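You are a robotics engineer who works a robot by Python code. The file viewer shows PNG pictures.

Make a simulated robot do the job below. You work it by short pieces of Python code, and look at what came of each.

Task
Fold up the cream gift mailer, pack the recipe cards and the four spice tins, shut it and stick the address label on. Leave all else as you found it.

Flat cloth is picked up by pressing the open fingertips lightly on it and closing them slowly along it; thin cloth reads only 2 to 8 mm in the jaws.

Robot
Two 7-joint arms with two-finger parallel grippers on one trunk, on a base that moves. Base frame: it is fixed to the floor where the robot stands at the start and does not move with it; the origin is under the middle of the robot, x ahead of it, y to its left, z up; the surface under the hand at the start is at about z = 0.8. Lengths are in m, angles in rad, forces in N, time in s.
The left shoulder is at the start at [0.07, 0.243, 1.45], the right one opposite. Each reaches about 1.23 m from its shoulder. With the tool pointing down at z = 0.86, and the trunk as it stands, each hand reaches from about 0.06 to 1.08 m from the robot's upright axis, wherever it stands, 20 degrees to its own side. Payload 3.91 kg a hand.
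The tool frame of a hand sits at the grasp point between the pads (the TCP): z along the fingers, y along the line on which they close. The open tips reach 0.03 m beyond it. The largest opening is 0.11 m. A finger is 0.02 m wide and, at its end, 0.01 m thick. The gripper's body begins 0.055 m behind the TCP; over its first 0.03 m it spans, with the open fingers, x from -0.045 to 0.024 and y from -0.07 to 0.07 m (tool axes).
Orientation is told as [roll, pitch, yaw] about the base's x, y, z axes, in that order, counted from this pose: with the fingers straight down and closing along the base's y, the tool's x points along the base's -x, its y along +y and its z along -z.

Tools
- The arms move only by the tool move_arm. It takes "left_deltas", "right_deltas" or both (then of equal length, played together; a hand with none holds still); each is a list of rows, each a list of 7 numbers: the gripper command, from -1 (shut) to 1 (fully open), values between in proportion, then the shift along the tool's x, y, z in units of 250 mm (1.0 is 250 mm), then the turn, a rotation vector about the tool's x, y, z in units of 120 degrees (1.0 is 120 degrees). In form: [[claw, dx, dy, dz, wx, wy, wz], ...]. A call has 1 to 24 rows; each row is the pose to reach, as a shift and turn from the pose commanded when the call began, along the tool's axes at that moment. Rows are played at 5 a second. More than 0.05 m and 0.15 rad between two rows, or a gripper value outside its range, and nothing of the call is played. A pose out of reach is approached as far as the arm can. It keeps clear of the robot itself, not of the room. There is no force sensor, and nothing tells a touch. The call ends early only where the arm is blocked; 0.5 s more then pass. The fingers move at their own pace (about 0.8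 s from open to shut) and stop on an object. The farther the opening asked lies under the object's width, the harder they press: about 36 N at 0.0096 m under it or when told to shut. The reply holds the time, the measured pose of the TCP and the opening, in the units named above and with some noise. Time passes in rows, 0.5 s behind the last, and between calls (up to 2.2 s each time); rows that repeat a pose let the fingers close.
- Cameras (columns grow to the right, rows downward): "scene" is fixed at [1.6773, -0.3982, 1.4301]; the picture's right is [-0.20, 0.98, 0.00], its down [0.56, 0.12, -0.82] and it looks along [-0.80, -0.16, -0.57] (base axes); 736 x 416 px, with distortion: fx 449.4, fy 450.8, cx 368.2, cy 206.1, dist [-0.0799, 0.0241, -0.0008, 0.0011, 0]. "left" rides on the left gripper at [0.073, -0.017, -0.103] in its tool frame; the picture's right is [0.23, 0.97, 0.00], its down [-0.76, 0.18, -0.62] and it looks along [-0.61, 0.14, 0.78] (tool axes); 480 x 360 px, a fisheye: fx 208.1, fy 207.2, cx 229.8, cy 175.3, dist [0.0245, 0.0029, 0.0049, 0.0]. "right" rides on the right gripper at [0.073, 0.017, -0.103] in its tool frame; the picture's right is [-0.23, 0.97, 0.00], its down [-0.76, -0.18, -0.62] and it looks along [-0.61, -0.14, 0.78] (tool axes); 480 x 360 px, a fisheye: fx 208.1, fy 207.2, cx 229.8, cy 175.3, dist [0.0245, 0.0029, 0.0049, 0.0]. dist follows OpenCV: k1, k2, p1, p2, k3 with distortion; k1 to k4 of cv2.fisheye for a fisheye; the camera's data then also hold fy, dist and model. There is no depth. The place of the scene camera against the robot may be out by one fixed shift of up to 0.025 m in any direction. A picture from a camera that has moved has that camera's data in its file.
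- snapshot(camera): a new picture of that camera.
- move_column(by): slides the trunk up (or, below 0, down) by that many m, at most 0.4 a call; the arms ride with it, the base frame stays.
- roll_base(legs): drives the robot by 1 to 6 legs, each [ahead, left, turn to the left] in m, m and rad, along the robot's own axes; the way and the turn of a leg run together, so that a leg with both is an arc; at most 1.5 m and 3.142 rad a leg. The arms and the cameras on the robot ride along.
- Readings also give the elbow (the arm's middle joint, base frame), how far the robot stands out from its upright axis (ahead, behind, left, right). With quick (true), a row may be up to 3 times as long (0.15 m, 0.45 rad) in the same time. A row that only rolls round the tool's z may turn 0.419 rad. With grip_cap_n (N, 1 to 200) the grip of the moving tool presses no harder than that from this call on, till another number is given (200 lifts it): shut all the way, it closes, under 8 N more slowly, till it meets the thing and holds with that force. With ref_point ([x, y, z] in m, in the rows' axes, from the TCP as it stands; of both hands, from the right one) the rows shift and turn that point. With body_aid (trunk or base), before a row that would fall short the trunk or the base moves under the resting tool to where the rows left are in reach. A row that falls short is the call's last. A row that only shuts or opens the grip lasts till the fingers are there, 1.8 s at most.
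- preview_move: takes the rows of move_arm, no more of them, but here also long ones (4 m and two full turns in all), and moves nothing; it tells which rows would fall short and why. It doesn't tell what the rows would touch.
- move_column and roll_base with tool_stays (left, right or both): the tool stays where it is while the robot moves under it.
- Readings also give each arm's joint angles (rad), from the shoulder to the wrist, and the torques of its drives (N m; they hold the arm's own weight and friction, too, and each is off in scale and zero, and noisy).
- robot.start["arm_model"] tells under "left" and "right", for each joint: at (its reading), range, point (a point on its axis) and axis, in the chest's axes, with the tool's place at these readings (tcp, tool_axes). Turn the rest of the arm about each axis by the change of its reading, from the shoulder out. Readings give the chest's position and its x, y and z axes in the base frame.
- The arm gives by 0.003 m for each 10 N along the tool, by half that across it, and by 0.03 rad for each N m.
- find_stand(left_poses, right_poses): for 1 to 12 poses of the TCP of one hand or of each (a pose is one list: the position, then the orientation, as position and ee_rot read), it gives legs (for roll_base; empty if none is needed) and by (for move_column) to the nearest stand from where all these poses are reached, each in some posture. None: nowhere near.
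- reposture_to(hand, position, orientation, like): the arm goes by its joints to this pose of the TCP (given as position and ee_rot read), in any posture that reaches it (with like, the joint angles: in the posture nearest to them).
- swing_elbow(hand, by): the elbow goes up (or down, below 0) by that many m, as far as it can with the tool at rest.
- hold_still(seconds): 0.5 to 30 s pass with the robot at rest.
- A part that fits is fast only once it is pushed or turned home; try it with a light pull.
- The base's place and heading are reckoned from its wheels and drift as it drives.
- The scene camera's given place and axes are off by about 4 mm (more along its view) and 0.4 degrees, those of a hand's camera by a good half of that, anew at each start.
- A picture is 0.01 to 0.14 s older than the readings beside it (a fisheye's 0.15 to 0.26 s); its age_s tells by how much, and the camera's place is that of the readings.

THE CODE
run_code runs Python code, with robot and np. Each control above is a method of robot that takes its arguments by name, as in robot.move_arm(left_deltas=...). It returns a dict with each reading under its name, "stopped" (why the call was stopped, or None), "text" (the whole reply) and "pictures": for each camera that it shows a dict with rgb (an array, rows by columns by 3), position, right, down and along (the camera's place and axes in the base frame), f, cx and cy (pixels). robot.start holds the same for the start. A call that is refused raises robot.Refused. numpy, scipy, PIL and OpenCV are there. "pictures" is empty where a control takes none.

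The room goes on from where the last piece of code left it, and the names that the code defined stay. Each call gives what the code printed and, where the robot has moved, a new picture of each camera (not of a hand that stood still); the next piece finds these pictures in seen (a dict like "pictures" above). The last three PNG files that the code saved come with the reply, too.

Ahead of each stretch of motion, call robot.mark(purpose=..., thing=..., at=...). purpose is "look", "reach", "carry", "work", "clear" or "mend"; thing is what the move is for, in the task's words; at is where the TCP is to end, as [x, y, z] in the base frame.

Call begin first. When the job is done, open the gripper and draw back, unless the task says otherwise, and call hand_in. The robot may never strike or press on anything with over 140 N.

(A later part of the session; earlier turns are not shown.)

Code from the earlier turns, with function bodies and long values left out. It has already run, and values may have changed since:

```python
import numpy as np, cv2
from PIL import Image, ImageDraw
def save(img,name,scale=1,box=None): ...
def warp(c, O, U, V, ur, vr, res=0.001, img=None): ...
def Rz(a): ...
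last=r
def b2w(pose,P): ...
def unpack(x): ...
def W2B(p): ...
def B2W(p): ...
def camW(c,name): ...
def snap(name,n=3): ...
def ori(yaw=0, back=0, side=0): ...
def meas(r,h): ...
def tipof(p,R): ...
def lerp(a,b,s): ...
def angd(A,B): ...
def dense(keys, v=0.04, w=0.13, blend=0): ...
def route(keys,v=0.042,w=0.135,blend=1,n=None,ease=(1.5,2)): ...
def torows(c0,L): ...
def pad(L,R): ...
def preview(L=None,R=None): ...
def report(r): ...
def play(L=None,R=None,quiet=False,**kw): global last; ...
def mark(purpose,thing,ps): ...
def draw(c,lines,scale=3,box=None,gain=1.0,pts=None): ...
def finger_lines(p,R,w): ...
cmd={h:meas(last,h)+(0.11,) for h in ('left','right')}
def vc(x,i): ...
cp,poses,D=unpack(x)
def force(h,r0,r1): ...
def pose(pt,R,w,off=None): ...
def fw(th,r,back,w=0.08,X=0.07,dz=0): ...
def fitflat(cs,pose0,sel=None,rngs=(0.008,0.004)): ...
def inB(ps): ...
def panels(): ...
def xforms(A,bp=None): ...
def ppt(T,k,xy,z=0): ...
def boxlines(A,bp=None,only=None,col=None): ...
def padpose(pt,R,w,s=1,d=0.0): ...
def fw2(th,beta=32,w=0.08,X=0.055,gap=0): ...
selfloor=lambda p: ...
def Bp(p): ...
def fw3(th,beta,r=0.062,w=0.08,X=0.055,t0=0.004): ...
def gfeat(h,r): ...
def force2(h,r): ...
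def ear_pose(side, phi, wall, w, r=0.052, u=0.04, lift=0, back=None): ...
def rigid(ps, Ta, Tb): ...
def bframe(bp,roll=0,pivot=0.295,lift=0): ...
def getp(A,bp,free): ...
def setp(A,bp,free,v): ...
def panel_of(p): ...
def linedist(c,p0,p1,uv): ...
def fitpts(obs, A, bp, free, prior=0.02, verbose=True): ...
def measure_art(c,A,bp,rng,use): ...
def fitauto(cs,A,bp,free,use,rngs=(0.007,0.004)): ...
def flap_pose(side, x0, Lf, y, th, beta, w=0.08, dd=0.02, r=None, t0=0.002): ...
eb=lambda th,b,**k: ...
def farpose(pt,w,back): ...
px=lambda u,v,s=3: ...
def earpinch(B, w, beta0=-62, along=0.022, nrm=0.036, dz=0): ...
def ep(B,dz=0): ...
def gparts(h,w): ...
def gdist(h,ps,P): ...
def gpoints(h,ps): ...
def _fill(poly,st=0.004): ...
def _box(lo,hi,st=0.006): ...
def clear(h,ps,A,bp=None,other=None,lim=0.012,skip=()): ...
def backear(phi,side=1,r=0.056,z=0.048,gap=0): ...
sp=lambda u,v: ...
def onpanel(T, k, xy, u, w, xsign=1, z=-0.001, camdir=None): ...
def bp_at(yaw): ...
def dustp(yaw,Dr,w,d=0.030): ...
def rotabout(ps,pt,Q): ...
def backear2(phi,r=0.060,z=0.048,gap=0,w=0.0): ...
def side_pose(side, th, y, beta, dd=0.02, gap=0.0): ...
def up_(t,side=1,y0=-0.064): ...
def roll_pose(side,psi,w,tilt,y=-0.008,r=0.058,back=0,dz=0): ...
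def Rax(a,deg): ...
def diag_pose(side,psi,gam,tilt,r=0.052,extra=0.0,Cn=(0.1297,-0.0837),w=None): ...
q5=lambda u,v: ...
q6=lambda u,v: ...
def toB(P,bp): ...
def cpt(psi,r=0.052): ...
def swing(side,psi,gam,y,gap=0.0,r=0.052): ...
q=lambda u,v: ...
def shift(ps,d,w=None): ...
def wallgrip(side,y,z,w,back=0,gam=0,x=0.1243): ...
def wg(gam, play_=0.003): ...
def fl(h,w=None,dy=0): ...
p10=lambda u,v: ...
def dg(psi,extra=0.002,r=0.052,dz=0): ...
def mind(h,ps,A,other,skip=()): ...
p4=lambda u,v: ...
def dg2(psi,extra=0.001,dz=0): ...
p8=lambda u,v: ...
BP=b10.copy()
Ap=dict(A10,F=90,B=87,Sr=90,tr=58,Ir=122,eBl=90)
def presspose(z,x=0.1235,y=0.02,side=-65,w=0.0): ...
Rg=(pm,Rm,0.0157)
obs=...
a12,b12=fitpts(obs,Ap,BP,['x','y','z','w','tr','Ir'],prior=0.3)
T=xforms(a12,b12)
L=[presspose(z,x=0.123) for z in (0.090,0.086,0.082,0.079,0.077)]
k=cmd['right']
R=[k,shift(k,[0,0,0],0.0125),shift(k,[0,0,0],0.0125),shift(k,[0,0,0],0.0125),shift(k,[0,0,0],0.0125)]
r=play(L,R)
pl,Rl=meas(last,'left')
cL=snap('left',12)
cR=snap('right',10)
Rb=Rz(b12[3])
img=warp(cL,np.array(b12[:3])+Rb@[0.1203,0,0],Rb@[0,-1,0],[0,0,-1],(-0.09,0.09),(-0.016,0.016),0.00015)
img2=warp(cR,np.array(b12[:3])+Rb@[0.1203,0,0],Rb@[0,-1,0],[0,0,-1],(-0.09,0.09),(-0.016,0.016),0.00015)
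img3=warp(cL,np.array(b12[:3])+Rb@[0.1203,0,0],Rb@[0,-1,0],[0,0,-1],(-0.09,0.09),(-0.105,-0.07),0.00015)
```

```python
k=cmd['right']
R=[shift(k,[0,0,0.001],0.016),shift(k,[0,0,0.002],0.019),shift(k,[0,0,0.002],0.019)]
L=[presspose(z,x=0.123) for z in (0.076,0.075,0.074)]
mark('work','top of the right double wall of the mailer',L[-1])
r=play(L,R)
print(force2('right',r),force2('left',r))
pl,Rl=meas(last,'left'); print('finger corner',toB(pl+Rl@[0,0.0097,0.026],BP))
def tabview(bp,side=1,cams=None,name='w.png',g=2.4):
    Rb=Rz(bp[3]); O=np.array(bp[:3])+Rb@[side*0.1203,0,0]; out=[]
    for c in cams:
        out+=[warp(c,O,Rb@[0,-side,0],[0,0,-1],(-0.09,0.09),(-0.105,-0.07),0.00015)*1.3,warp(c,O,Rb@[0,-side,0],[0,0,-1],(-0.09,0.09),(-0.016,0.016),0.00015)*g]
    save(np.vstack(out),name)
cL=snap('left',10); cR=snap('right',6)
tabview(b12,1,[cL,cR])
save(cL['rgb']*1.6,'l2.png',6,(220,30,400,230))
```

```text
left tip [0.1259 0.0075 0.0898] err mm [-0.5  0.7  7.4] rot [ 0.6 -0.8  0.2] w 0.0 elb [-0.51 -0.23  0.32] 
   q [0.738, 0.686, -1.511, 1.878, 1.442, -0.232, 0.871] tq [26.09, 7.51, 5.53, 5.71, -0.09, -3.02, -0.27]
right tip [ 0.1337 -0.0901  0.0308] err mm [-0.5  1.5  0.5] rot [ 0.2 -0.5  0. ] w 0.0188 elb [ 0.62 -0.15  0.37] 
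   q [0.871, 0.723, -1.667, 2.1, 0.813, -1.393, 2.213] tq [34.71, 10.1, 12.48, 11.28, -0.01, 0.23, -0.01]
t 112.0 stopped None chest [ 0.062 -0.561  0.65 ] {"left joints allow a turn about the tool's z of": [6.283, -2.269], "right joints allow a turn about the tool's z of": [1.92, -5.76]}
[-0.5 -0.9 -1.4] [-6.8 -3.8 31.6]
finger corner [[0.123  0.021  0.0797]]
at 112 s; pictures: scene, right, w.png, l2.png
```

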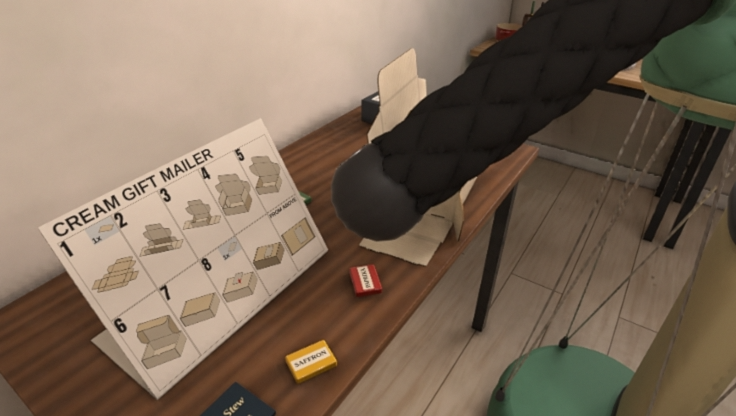

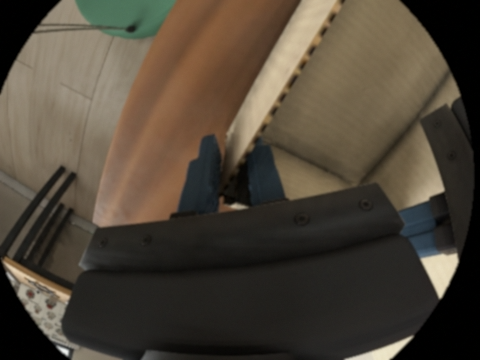

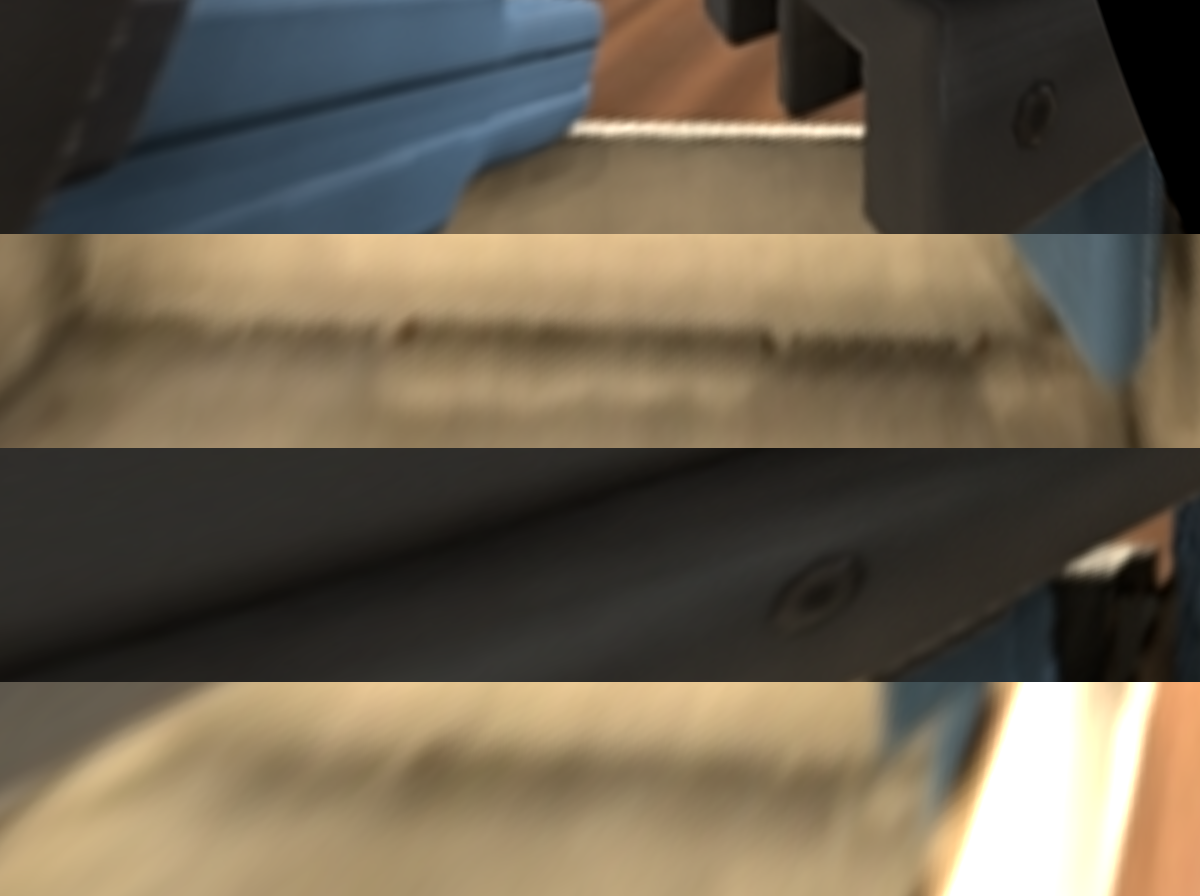

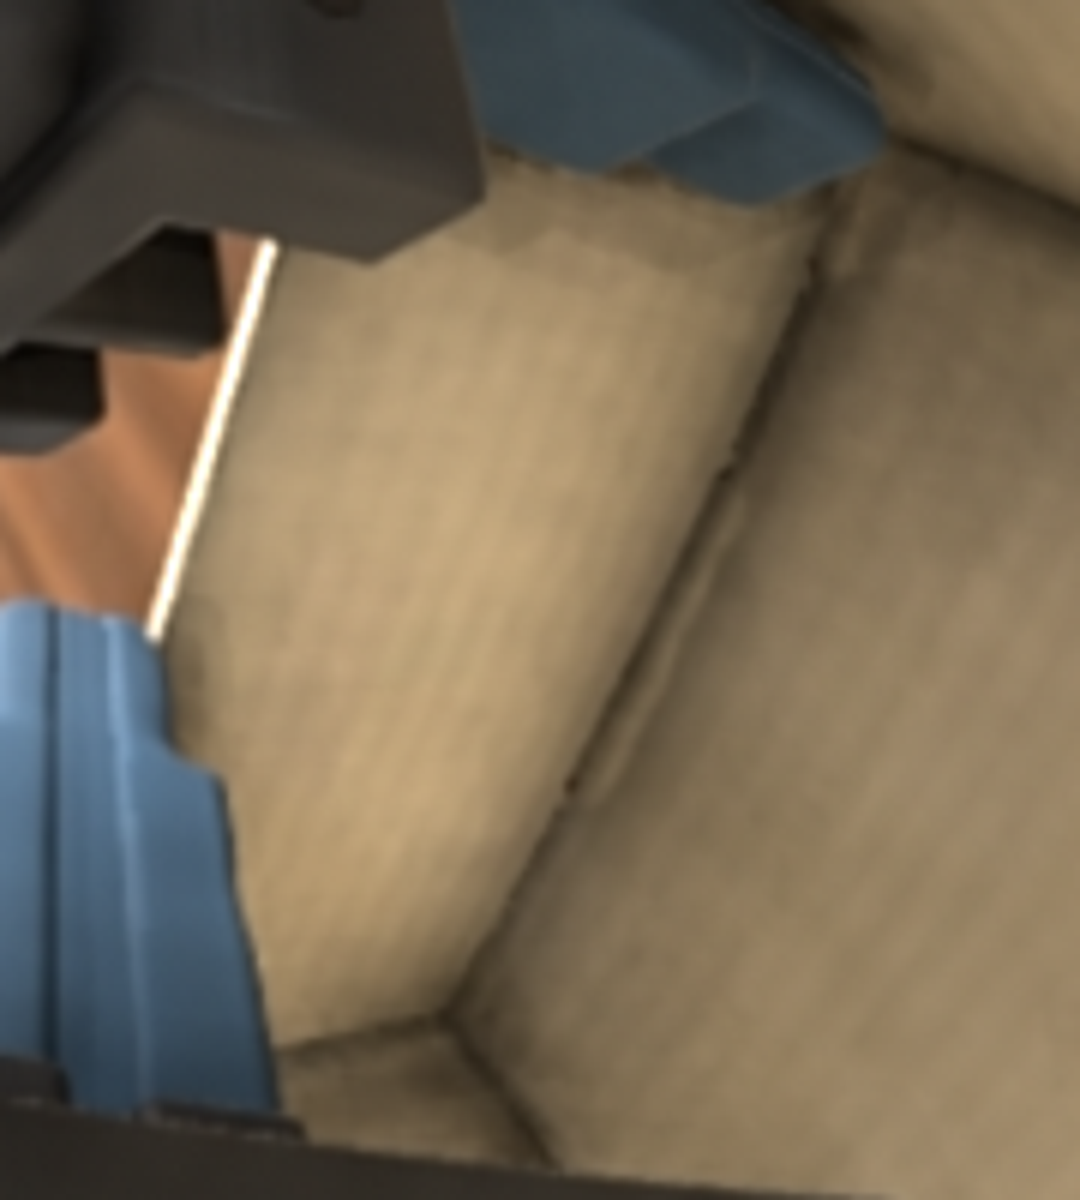

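```python
cS=snap('scene',4)
bb=np.array([0.0025,-0.0385,0.002,0.20])
save(draw(cS,boxlines(dict(Ap,B=81),bb),scale=5,box=(340,30,520,280),gain=1.1),'s1.png')
save(draw(cR,boxlines(dict(Ap,B=81,F=87),bb),scale=3,gain=1.3),'r1.png')
save(draw(cL,boxlines(dict(Ap,B=81,F=87),bb),scale=3,gain=1.3),'l1.png')
```

```text
at 112 s; pictures: s1.png, r1.png, l1.png
```

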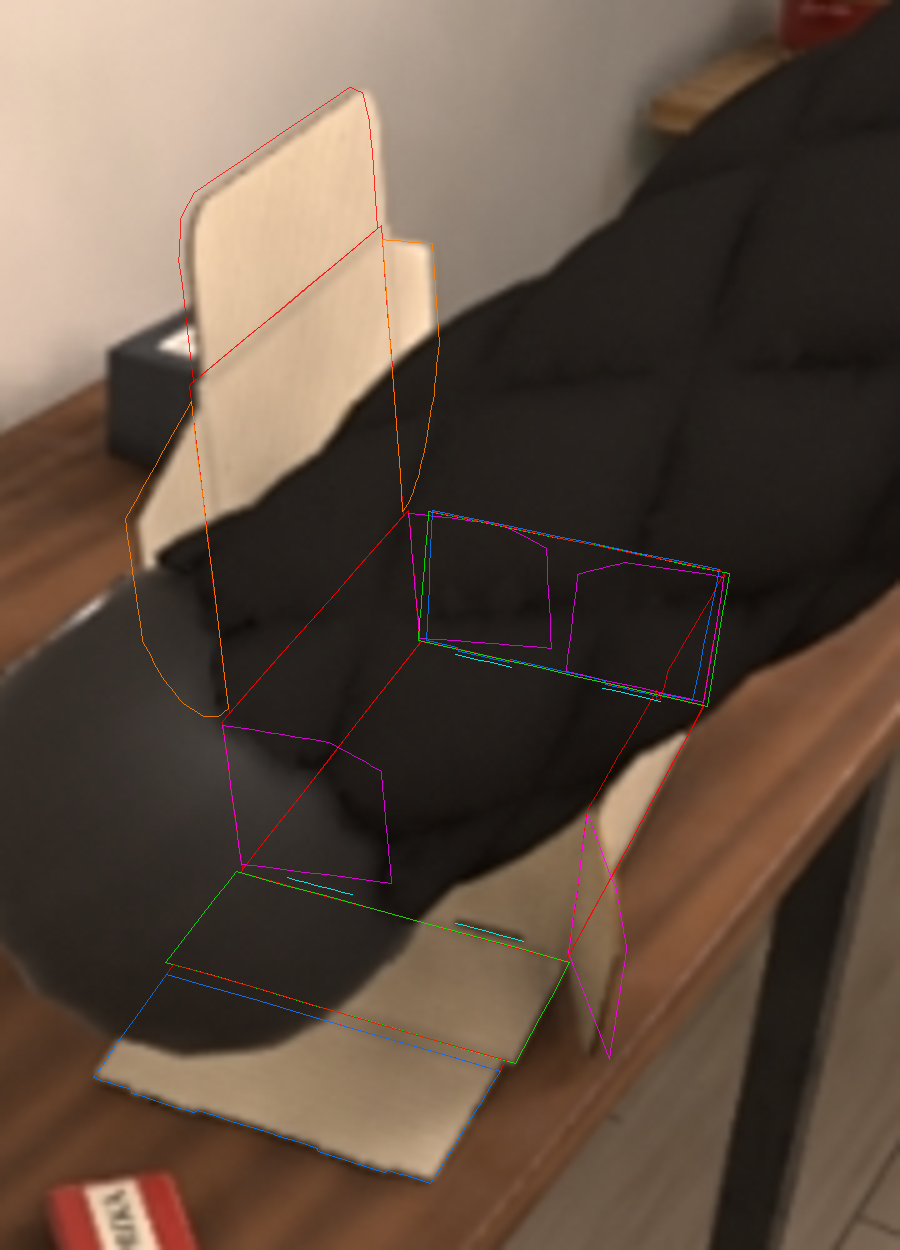

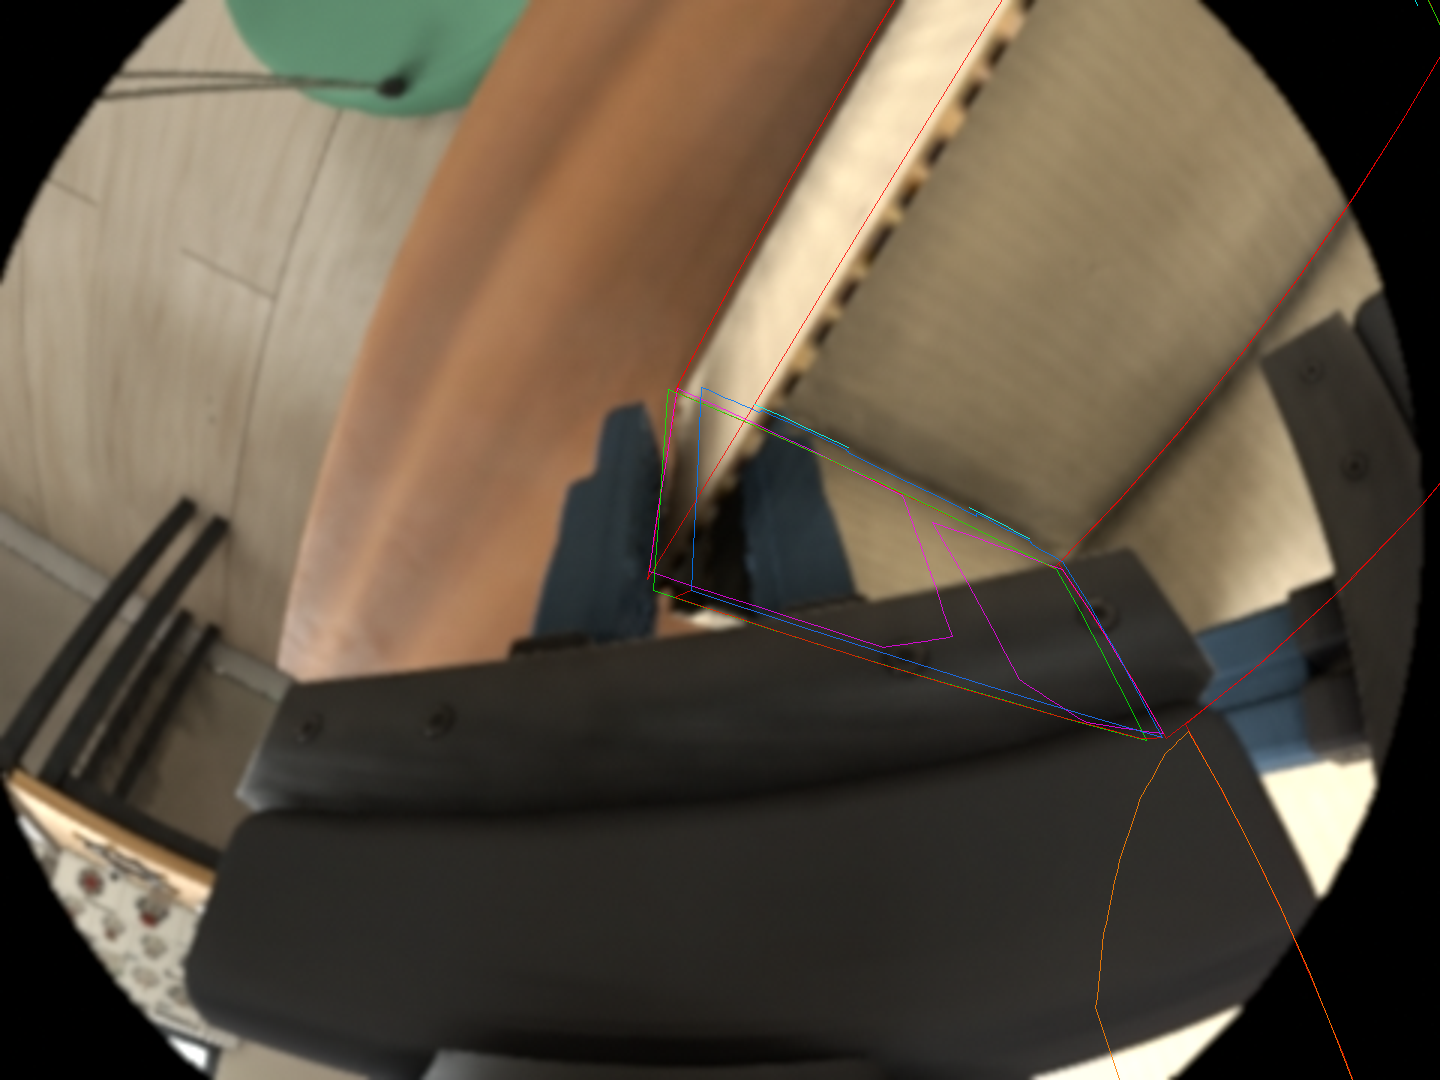

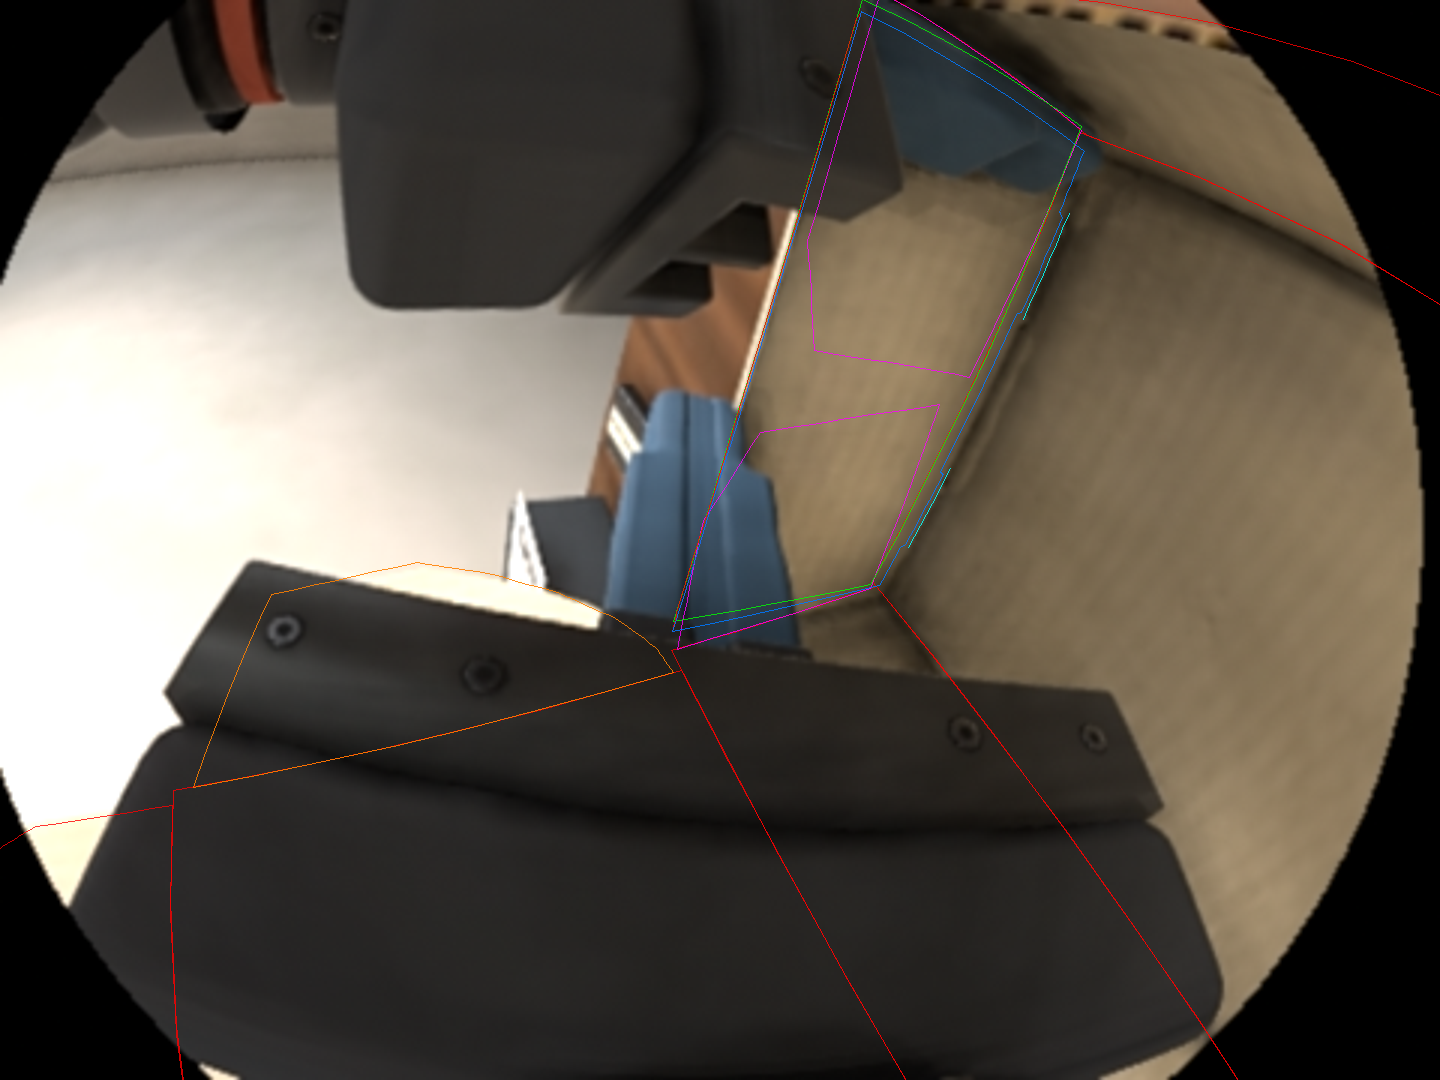

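```python
k=cmd['right']
L=[presspose(0.084,x=0.123),presspose(0.092,x=0.121),presspose(0.092,x=0.118),presspose(0.086,x=0.118),presspose(0.080,x=0.118),presspose(0.076,x=0.118),presspose(0.074,x=0.118)]
R=[shift(k,[0,0,0],0.0158)]
mark('work','top of the right double wall of the mailer',L[-1])
r=play(L,R)
print(force2('right',r),force2('left',r))
pl,Rl=meas(last,'left'); print('finger corner',toB(pl+Rl@[0,0.0097,0.026],BP))
cL=snap('left',10); cR=snap('right',6)
tabview(b12,1,[cL,cR])
save(cL['rgb']*1.6,'l2.png',6,(220,30,400,230))
```

```text
left tip [0.1208 0.0052 0.09  ] err mm [-0.6 -0.6  7.7] rot [ 0.4 -0.8  0.2] w 0.0 elb [-0.52 -0.23  0.33] 
   q [0.742, 0.696, -1.518, 1.883, 1.457, -0.227, 0.857] tq [26.3, 6.63, 5.7, 4.63, -0.62, -2.9, 0.1]
right tip [ 0.1344 -0.0902  0.0312] err mm [0.2 1.3 0.9] rot [ 0.2 -0.4 -0.1] w 0.0163 elb [ 0.62 -0.15  0.37] 
   q [0.869, 0.724, -1.667, 2.098, 0.81, -1.389, 2.211] tq [33.45, 6.77, 12.05, 11.49, 0.35, 0.67, 0.02]
t 113.9 stopped None chest [ 0.061 -0.561  0.649] {"left joints allow a turn about the tool's z of": [6.283, -2.269], "right joints allow a turn about the tool's z of": [1.92, -5.76]}
[3.  0.1 0.8] [-9.5 -6.3 33.9]
finger corner [[0.1176 0.0197 0.08  ]]
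at 114 s; pictures: scene, left, w.png, l2.png
```

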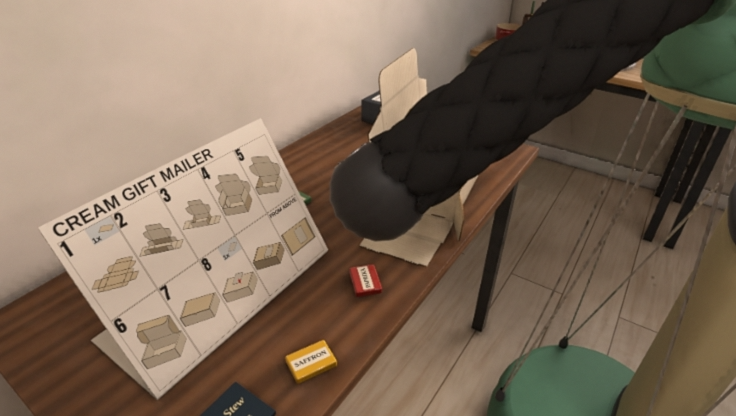

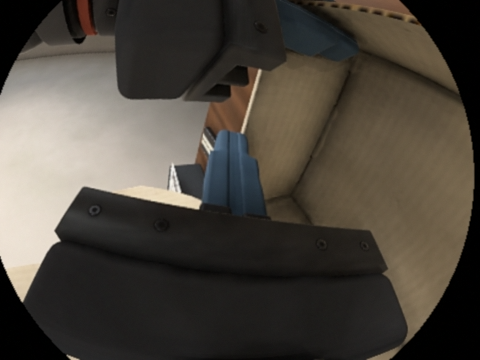

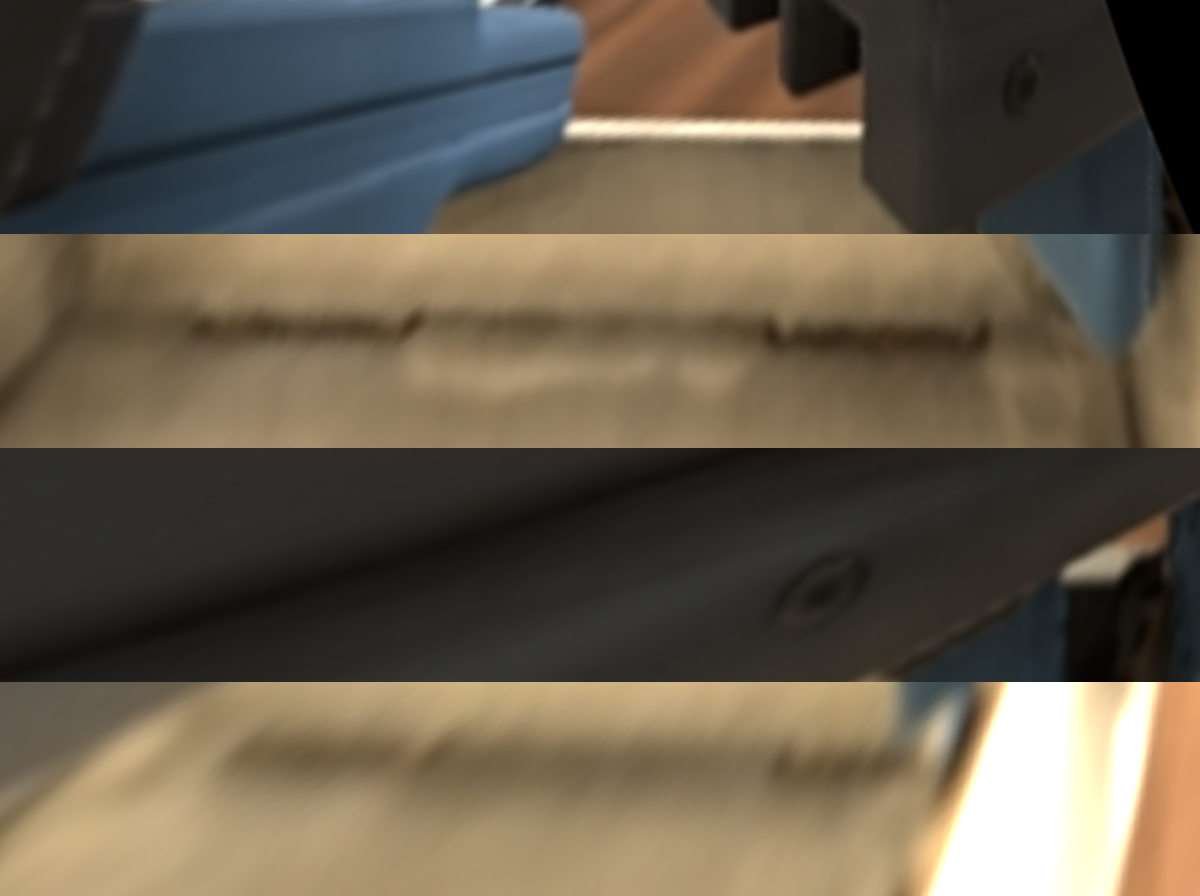

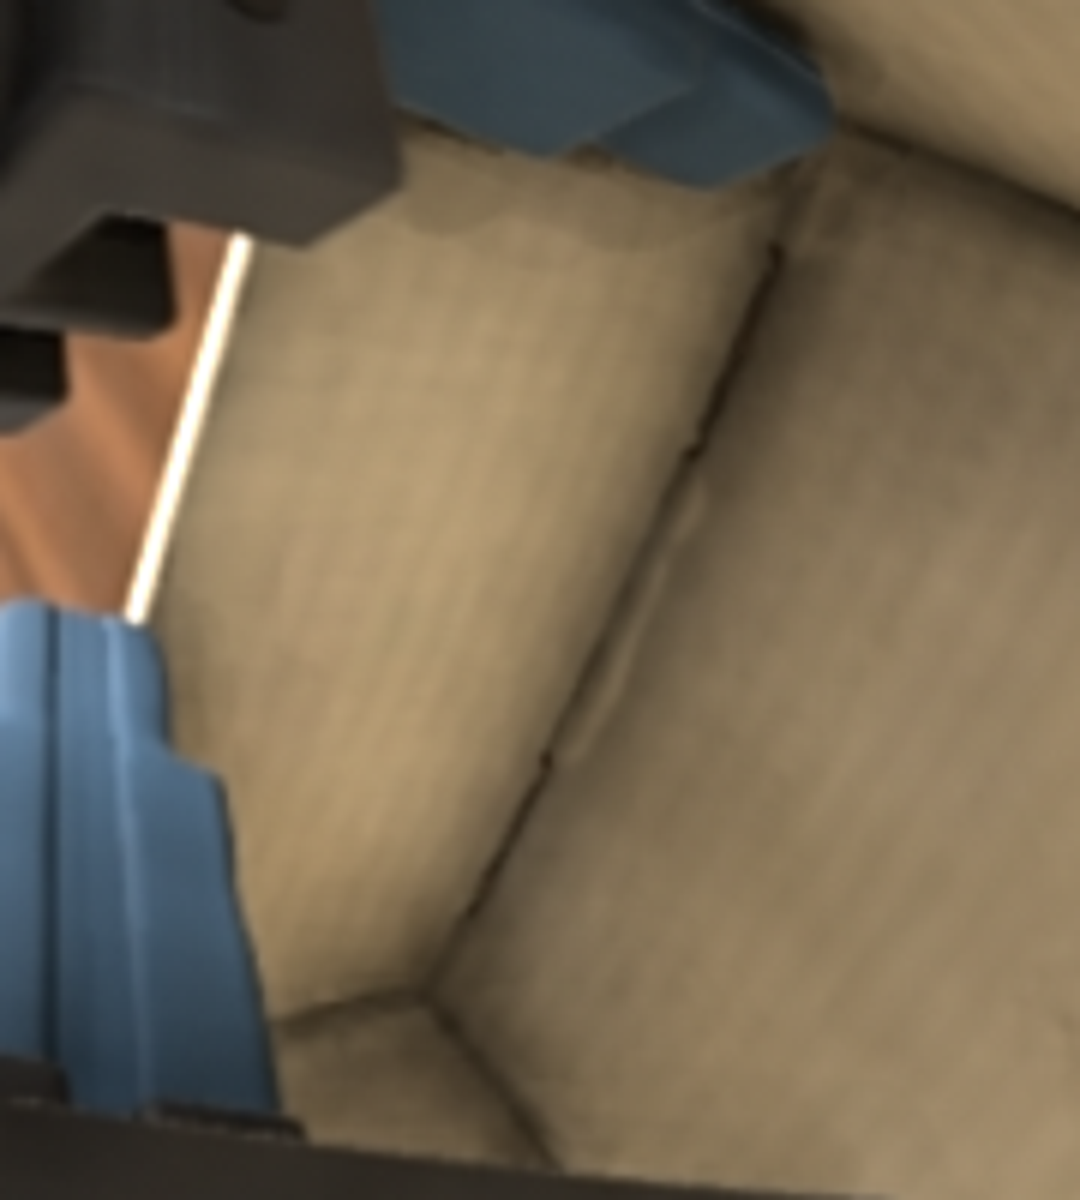

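```python
k=cmd['right']
L=[presspose(0.084,x=0.118),presspose(0.090,x=0.119),presspose(0.090,x=0.120),presspose(0.085,x=0.120),presspose(0.079,x=0.120),presspose(0.074,x=0.120),presspose(0.072,x=0.120)]
R=[shift(k,[0,0,0],0.0178)]
mark('work','top of the right double wall of the mailer',L[-1])
r=play(L,R)
print(force2('right',r),force2('left',r))
pl,Rl=meas(last,'left'); print('finger corner',toB(pl+Rl@[0,0.0097,0.026],BP))
cL=snap('left',10); cR=snap('right',6)
tabview(b12,1,[cL,cR])
save(cL['rgb']*1.6,'l2.png',6,(220,30,400,230))
```

```text
left tip [0.1215 0.0059 0.0809] err mm [-1.8 -0.1  0.8] rot [ 0.  -0.2  0.1] w 0.0 elb [-0.51 -0.23  0.32] 
   q [0.745, 0.691, -1.529, 1.874, 1.449, -0.227, 0.869] tq [38.57, 1.7, 14.84, 15.31, 0.28, -0.85, -0.27]
right tip [ 0.1346 -0.0898  0.0309] err mm [0.3 1.8 0.6] rot [ 0.1 -0.5 -0. ] w 0.019 elb [ 0.62 -0.15  0.37] 
   q [0.869, 0.724, -1.665, 2.1, 0.815, -1.391, 2.213] tq [33.37, 7.99, 12.59, 12.15, 0.21, 0.76, -0.01]
t 116.0 stopped None chest [ 0.061 -0.56   0.649] {"left joints allow a turn about the tool's z of": [6.283, -2.269], "right joints allow a turn about the tool's z of": [1.92, -5.76]}
[ 2.3  0.1 -0.5] [-7.3 -3.7 11.7]
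finger corner [[0.1183 0.0203 0.0709]]
at 116 s; pictures: scene, left, w.png, l2.png
```

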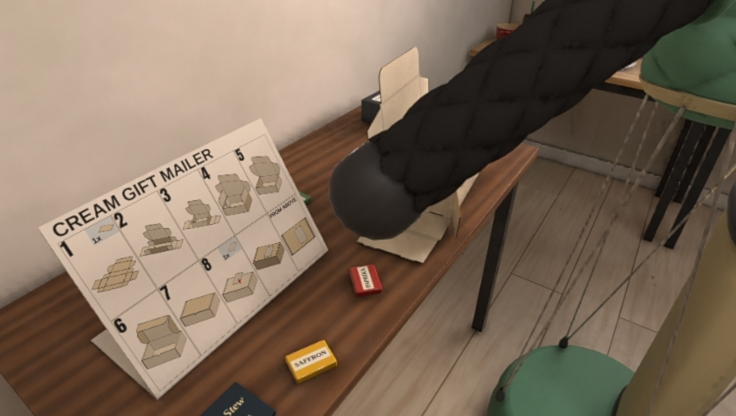

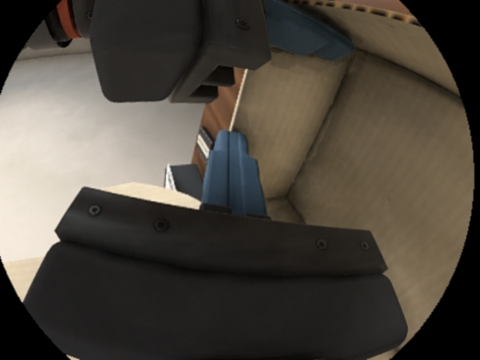

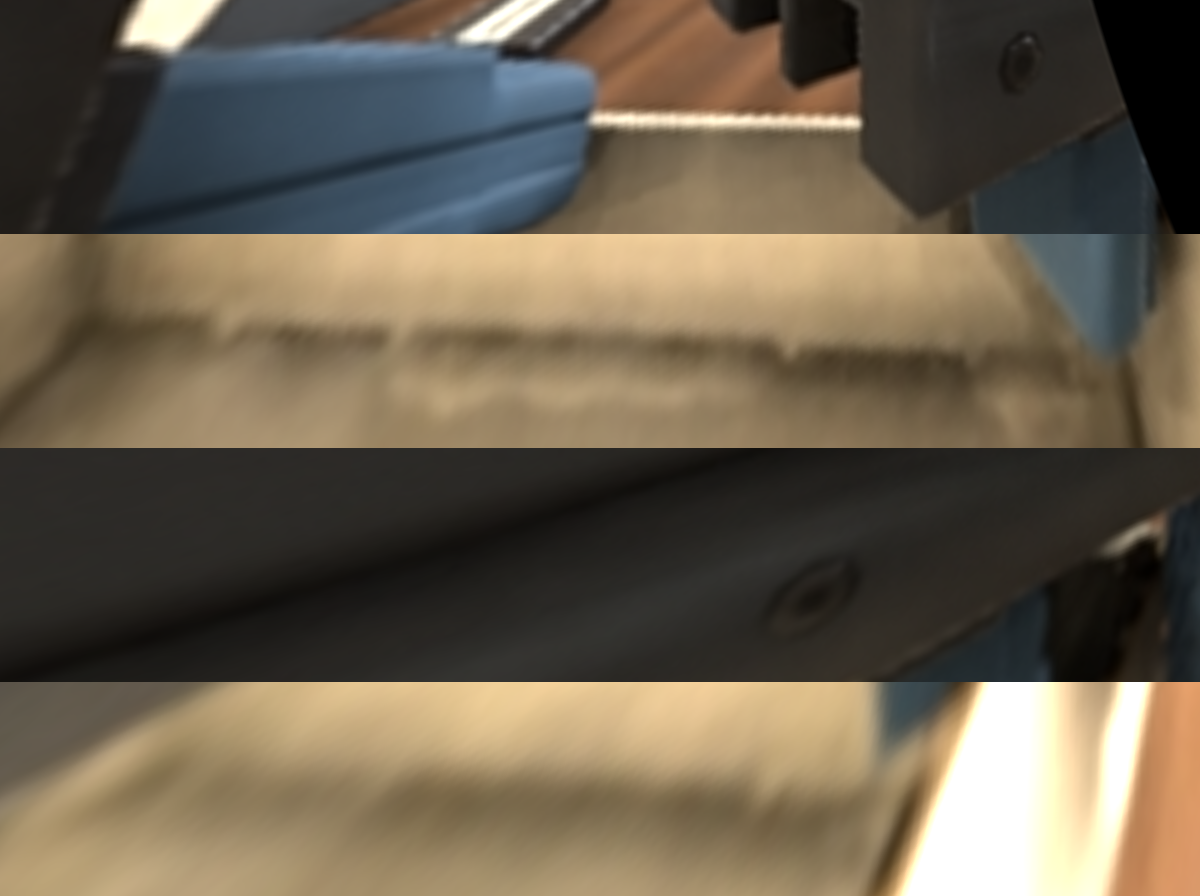

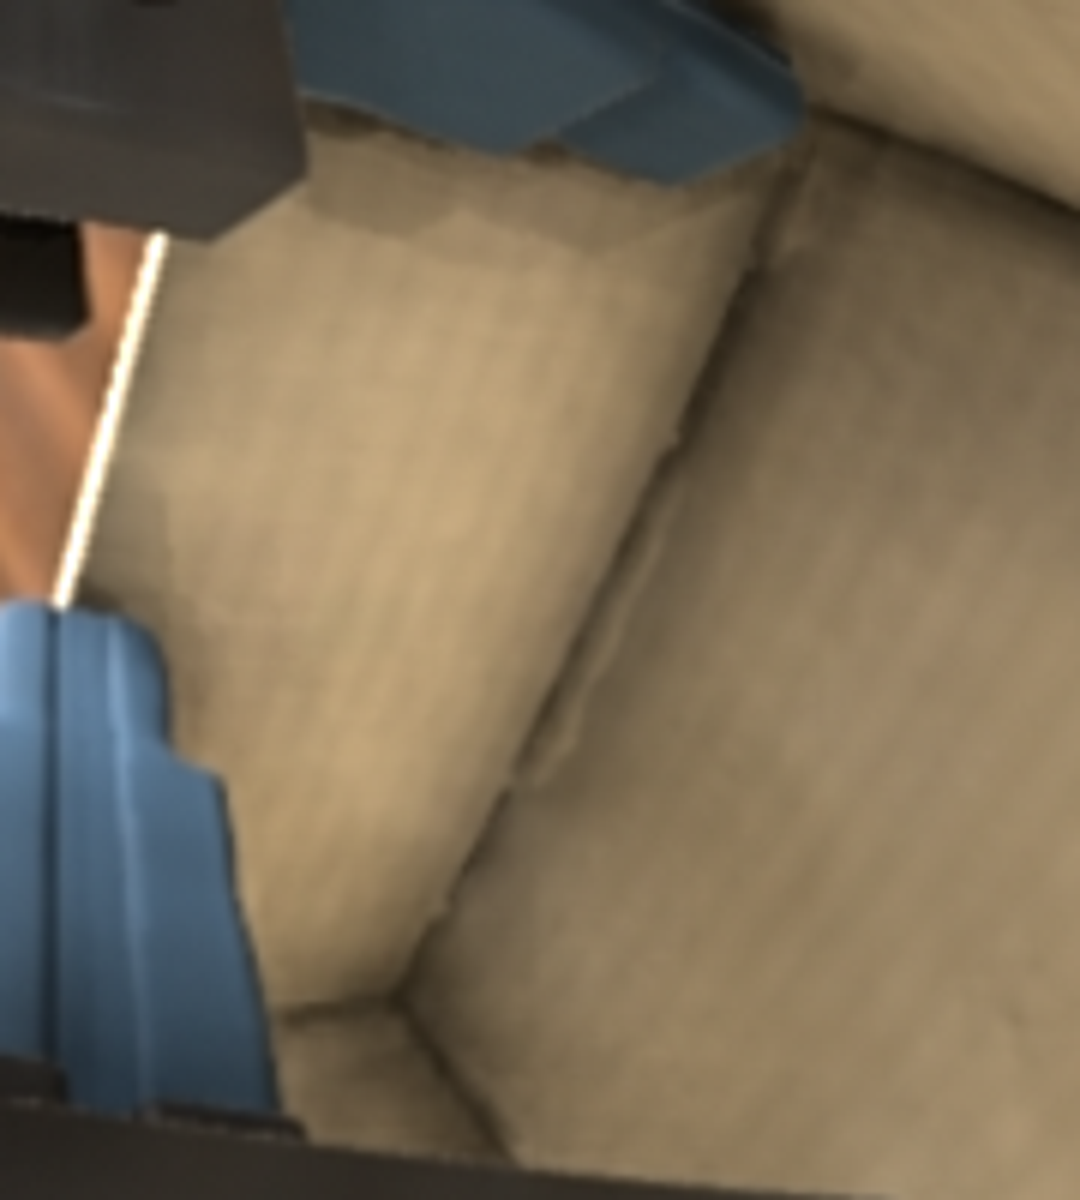

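```python
cL=snap('left',24)
im=cL['rgb']
def stretch(im,box,lo=30,hi=150): return np.clip((im-lo)/(hi-lo),0,1)*255
a_=np.array(Image.fromarray(stretch(im,None).astype(np.uint8)).crop((315,60,365,120)).resize((750,900),Image.LANCZOS))
b_=np.array(Image.fromarray(stretch(im,None).astype(np.uint8)).crop((275,145,325,205)).resize((750,900),Image.LANCZOS))
Image.fromarray(np.hstack([a_,b_])).save('l2.png')
save(np.clip(cR['rgb']/255,0,1)**0.55*330,'r2.png',8,(190,120,380,220))
```

```text
at 116 s; pictures: l2.png, r2.png
```

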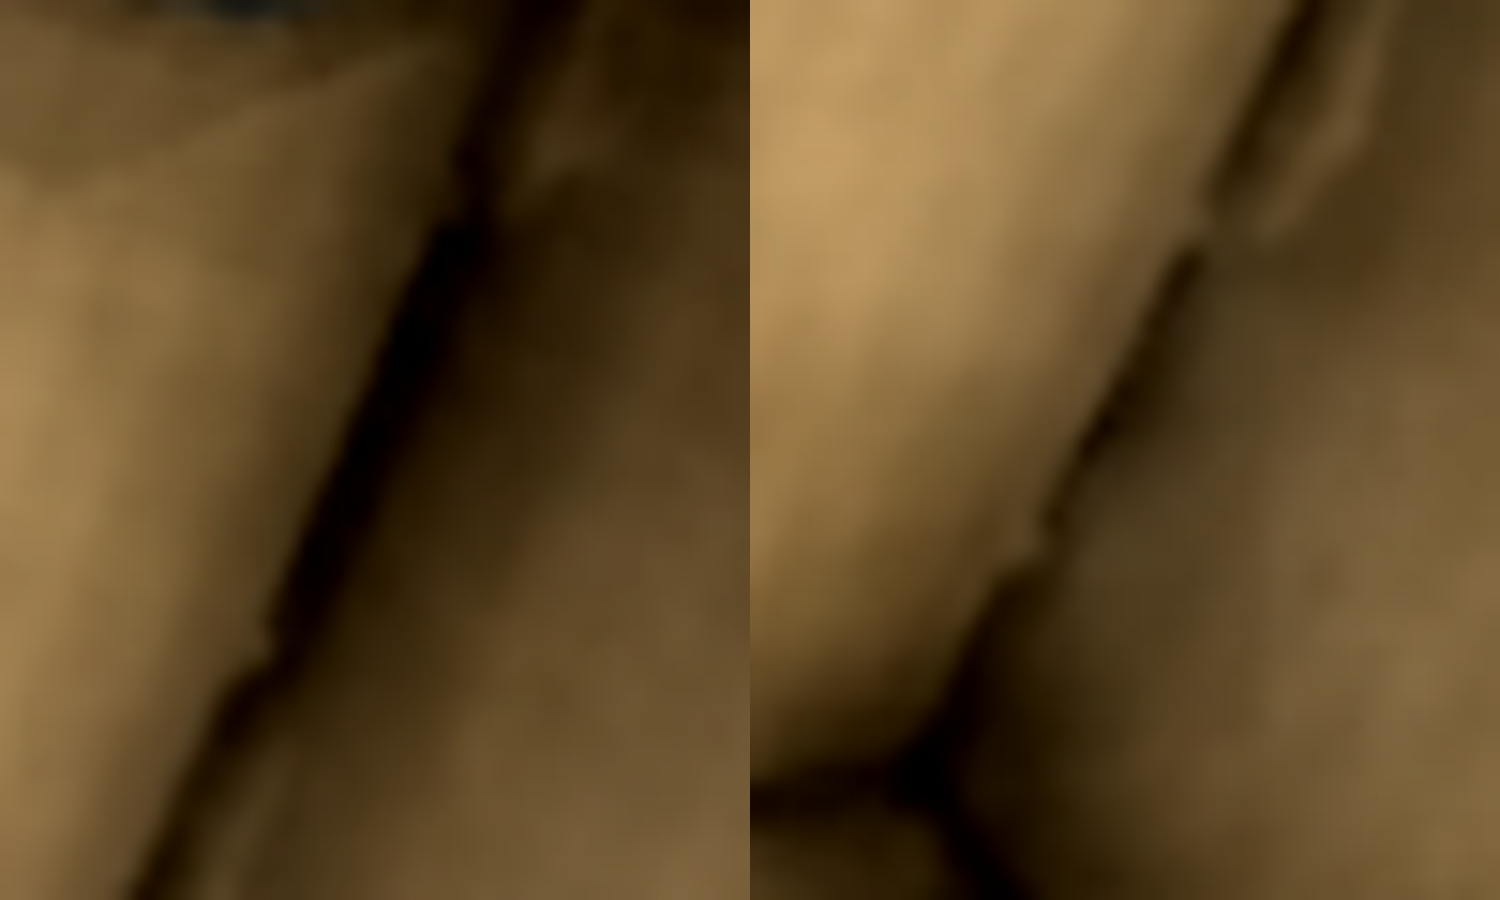

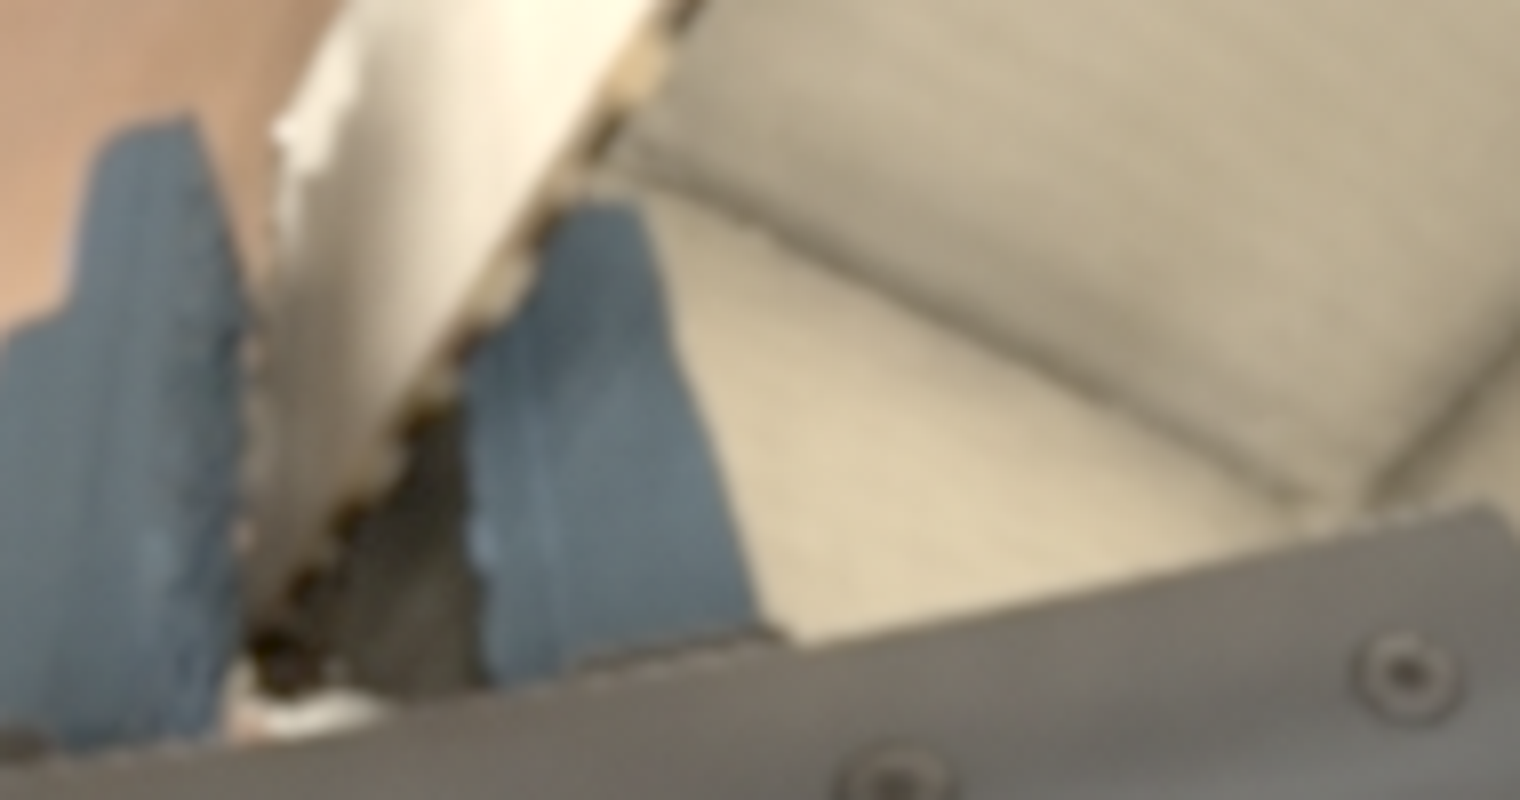

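```python
cS=snap('scene',4)
BP=np.array([0.0025,-0.0385,0.002,0.197])
As=dict(Ap,B=82,F=89,eBl=90,eFl=-22,tr=66,Ir=113)
def backpinch(B,w,z=0.032,y=0.040,back=22,dz=0.0):
    ps=inB(pose([-0.1251,y,z+dz],ori(0,back,0),w))
    return rotabout(ps,Bp([0,D['fy'],0.002]),Rax(Rz(BP[3])@[1,0,0],B-87.5))
k0=cmd['left']
k1=presspose(0.095,x=0.105); k2=inB(pose([-0.03,0.015,0.112],ori(0,5,-35),0.03)); k3=inB(pose([-0.1251,0.020,0.102],ori(0,16,0),0.04)); k4=backpinch(82,0.04)
L=route([k0,k1,k2,k3,k4],v=0.042,w=0.135,blend=1)
print(len(L))
for k in L: print(toB(tipof(k[0],k[1]),BP).round(3),round(k[2],3),clear('left',k,As,BP,Rg))
print(clear('left',backpinch(88,0),dict(As,B=88),BP,Rg))
preview(L,None)
save(draw(cS,boxlines(As,BP),scale=4,box=(340,30,520,280),gain=1.1),'s1.png')
```

```text
13
[[0.119 0.02  0.088]] 0.0 ['eBr/tip+ 10', 'Sr/tip+ 12', 'tr/tip+ 4', 'Ir/tip+ 4', 'other/fin- 27']
[[0.09  0.019 0.102]] 0.004 ['other/tip- 26']
[[0.056 0.018 0.104]] 0.012 []
[[0.022 0.017 0.106]] 0.019 []
[[-0.013  0.016  0.109]] 0.026 []
[[-0.039  0.016  0.108]] 0.031 []
[[-0.059  0.017  0.106]] 0.033 []
[[-0.078  0.018  0.104]] 0.035 []
[[-0.098  0.019  0.102]] 0.037 []
[[-0.116  0.02   0.099]] 0.039 []
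[[-0.125  0.03   0.072]] 0.04 []
[[-0.125  0.04   0.043]] 0.04 []
[[-0.125  0.043  0.034]] 0.04 []
['eBl/tip+ 1']
every row is in reach
at 116 s; pictures: scene, s1.png
```

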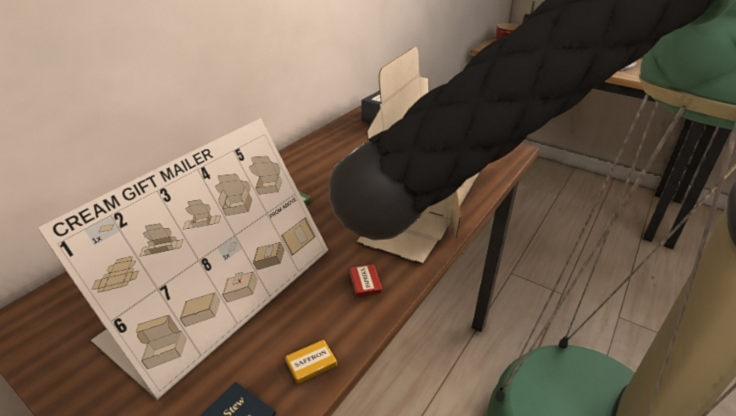

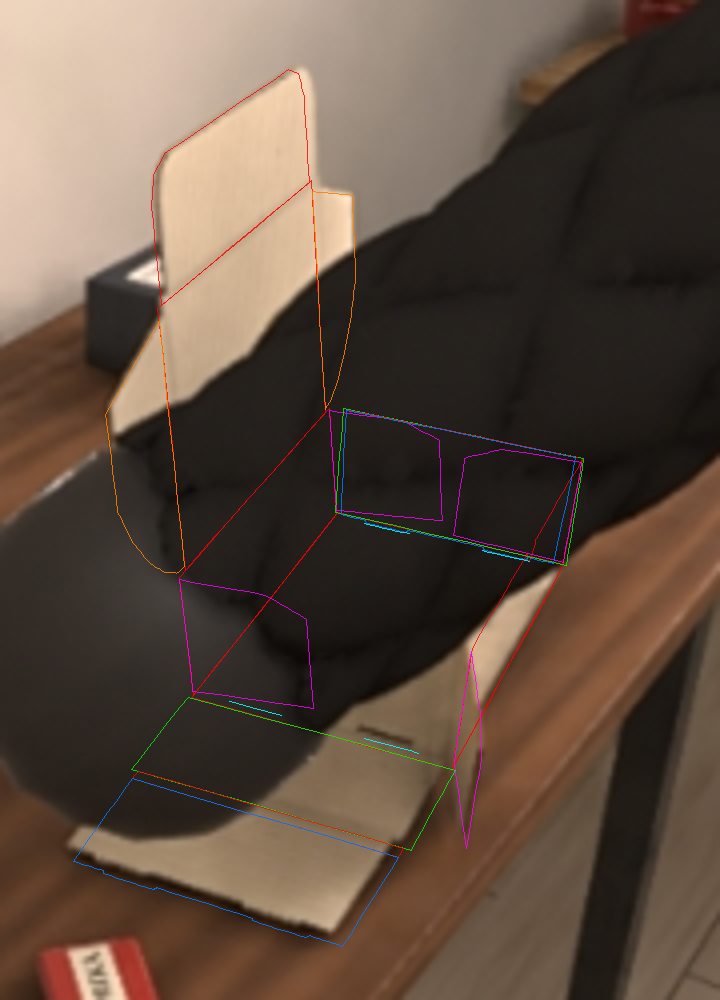

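```python
ka=presspose(0.077,x=0.108); k1=presspose(0.095,x=0.075,side=-60)
L=route([k0,ka,k1,k2,k3,k4],v=0.042,w=0.135,blend=0.7)
kr=cmd['right']
R=[kr,kr,kr,shift(kr,[0,0,-0.001],0.0125)]
print(len(L),toB(tipof(*L[0][:2]),BP),toB(tipof(*L[1][:2]),BP))
mark('mend','left back ear of the mailer',L[-1])
r=play(L,R)
print(force2('right',r),force2('left',r))
cR=snap('right',4); cL=snap('left',4); cS=snap('scene',3)
save(draw(cL,boxlines(As,BP),scale=3,gain=1.2),'l1.png')
save(draw(cS,boxlines(As,BP),scale=4,box=(340,30,520,280),gain=1.1),'s1.png')
```

```text
13 [[0.1149 0.02   0.0835]] [[0.0814 0.0197 0.0986]]
left tip [-0.1269 -0.0221  0.0349] err mm [ 1.8 -1.2 -0.9] rot [-0.2  0.2 -0. ] w 0.0403 elb [-0.57 -0.25  0.38] 
   q [0.806, 0.834, -1.574, 2.093, 0.527, -1.346, 1.564] tq [41.37, 6.12, 19.26, 19.02, 0.2, -0.51, -0.3]
right tip [ 0.1344 -0.0908  0.0313] err mm [0.3 0.7 2. ] rot [ 0.3 -0.  -0. ] w 0.0157 elb [ 0.62 -0.15  0.37] 
   q [0.876, 0.728, -1.676, 2.107, 0.81, -1.379, 2.22] tq [32.79, 9.14, 10.74, 11.07, 0.24, -0.2, -0.1]
t 119.1 stopped None chest [ 0.062 -0.559  0.649] {"left joints allow a turn about the tool's z of": [5.236, -2.793], "right joints allow a turn about the tool's z of": [1.92, -5.76]}
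[-0.7  0.7  0.6] [-0.9 -1.2 -1.3]
at 119 s; pictures: scene, right, left, l1.png, s1.png
```

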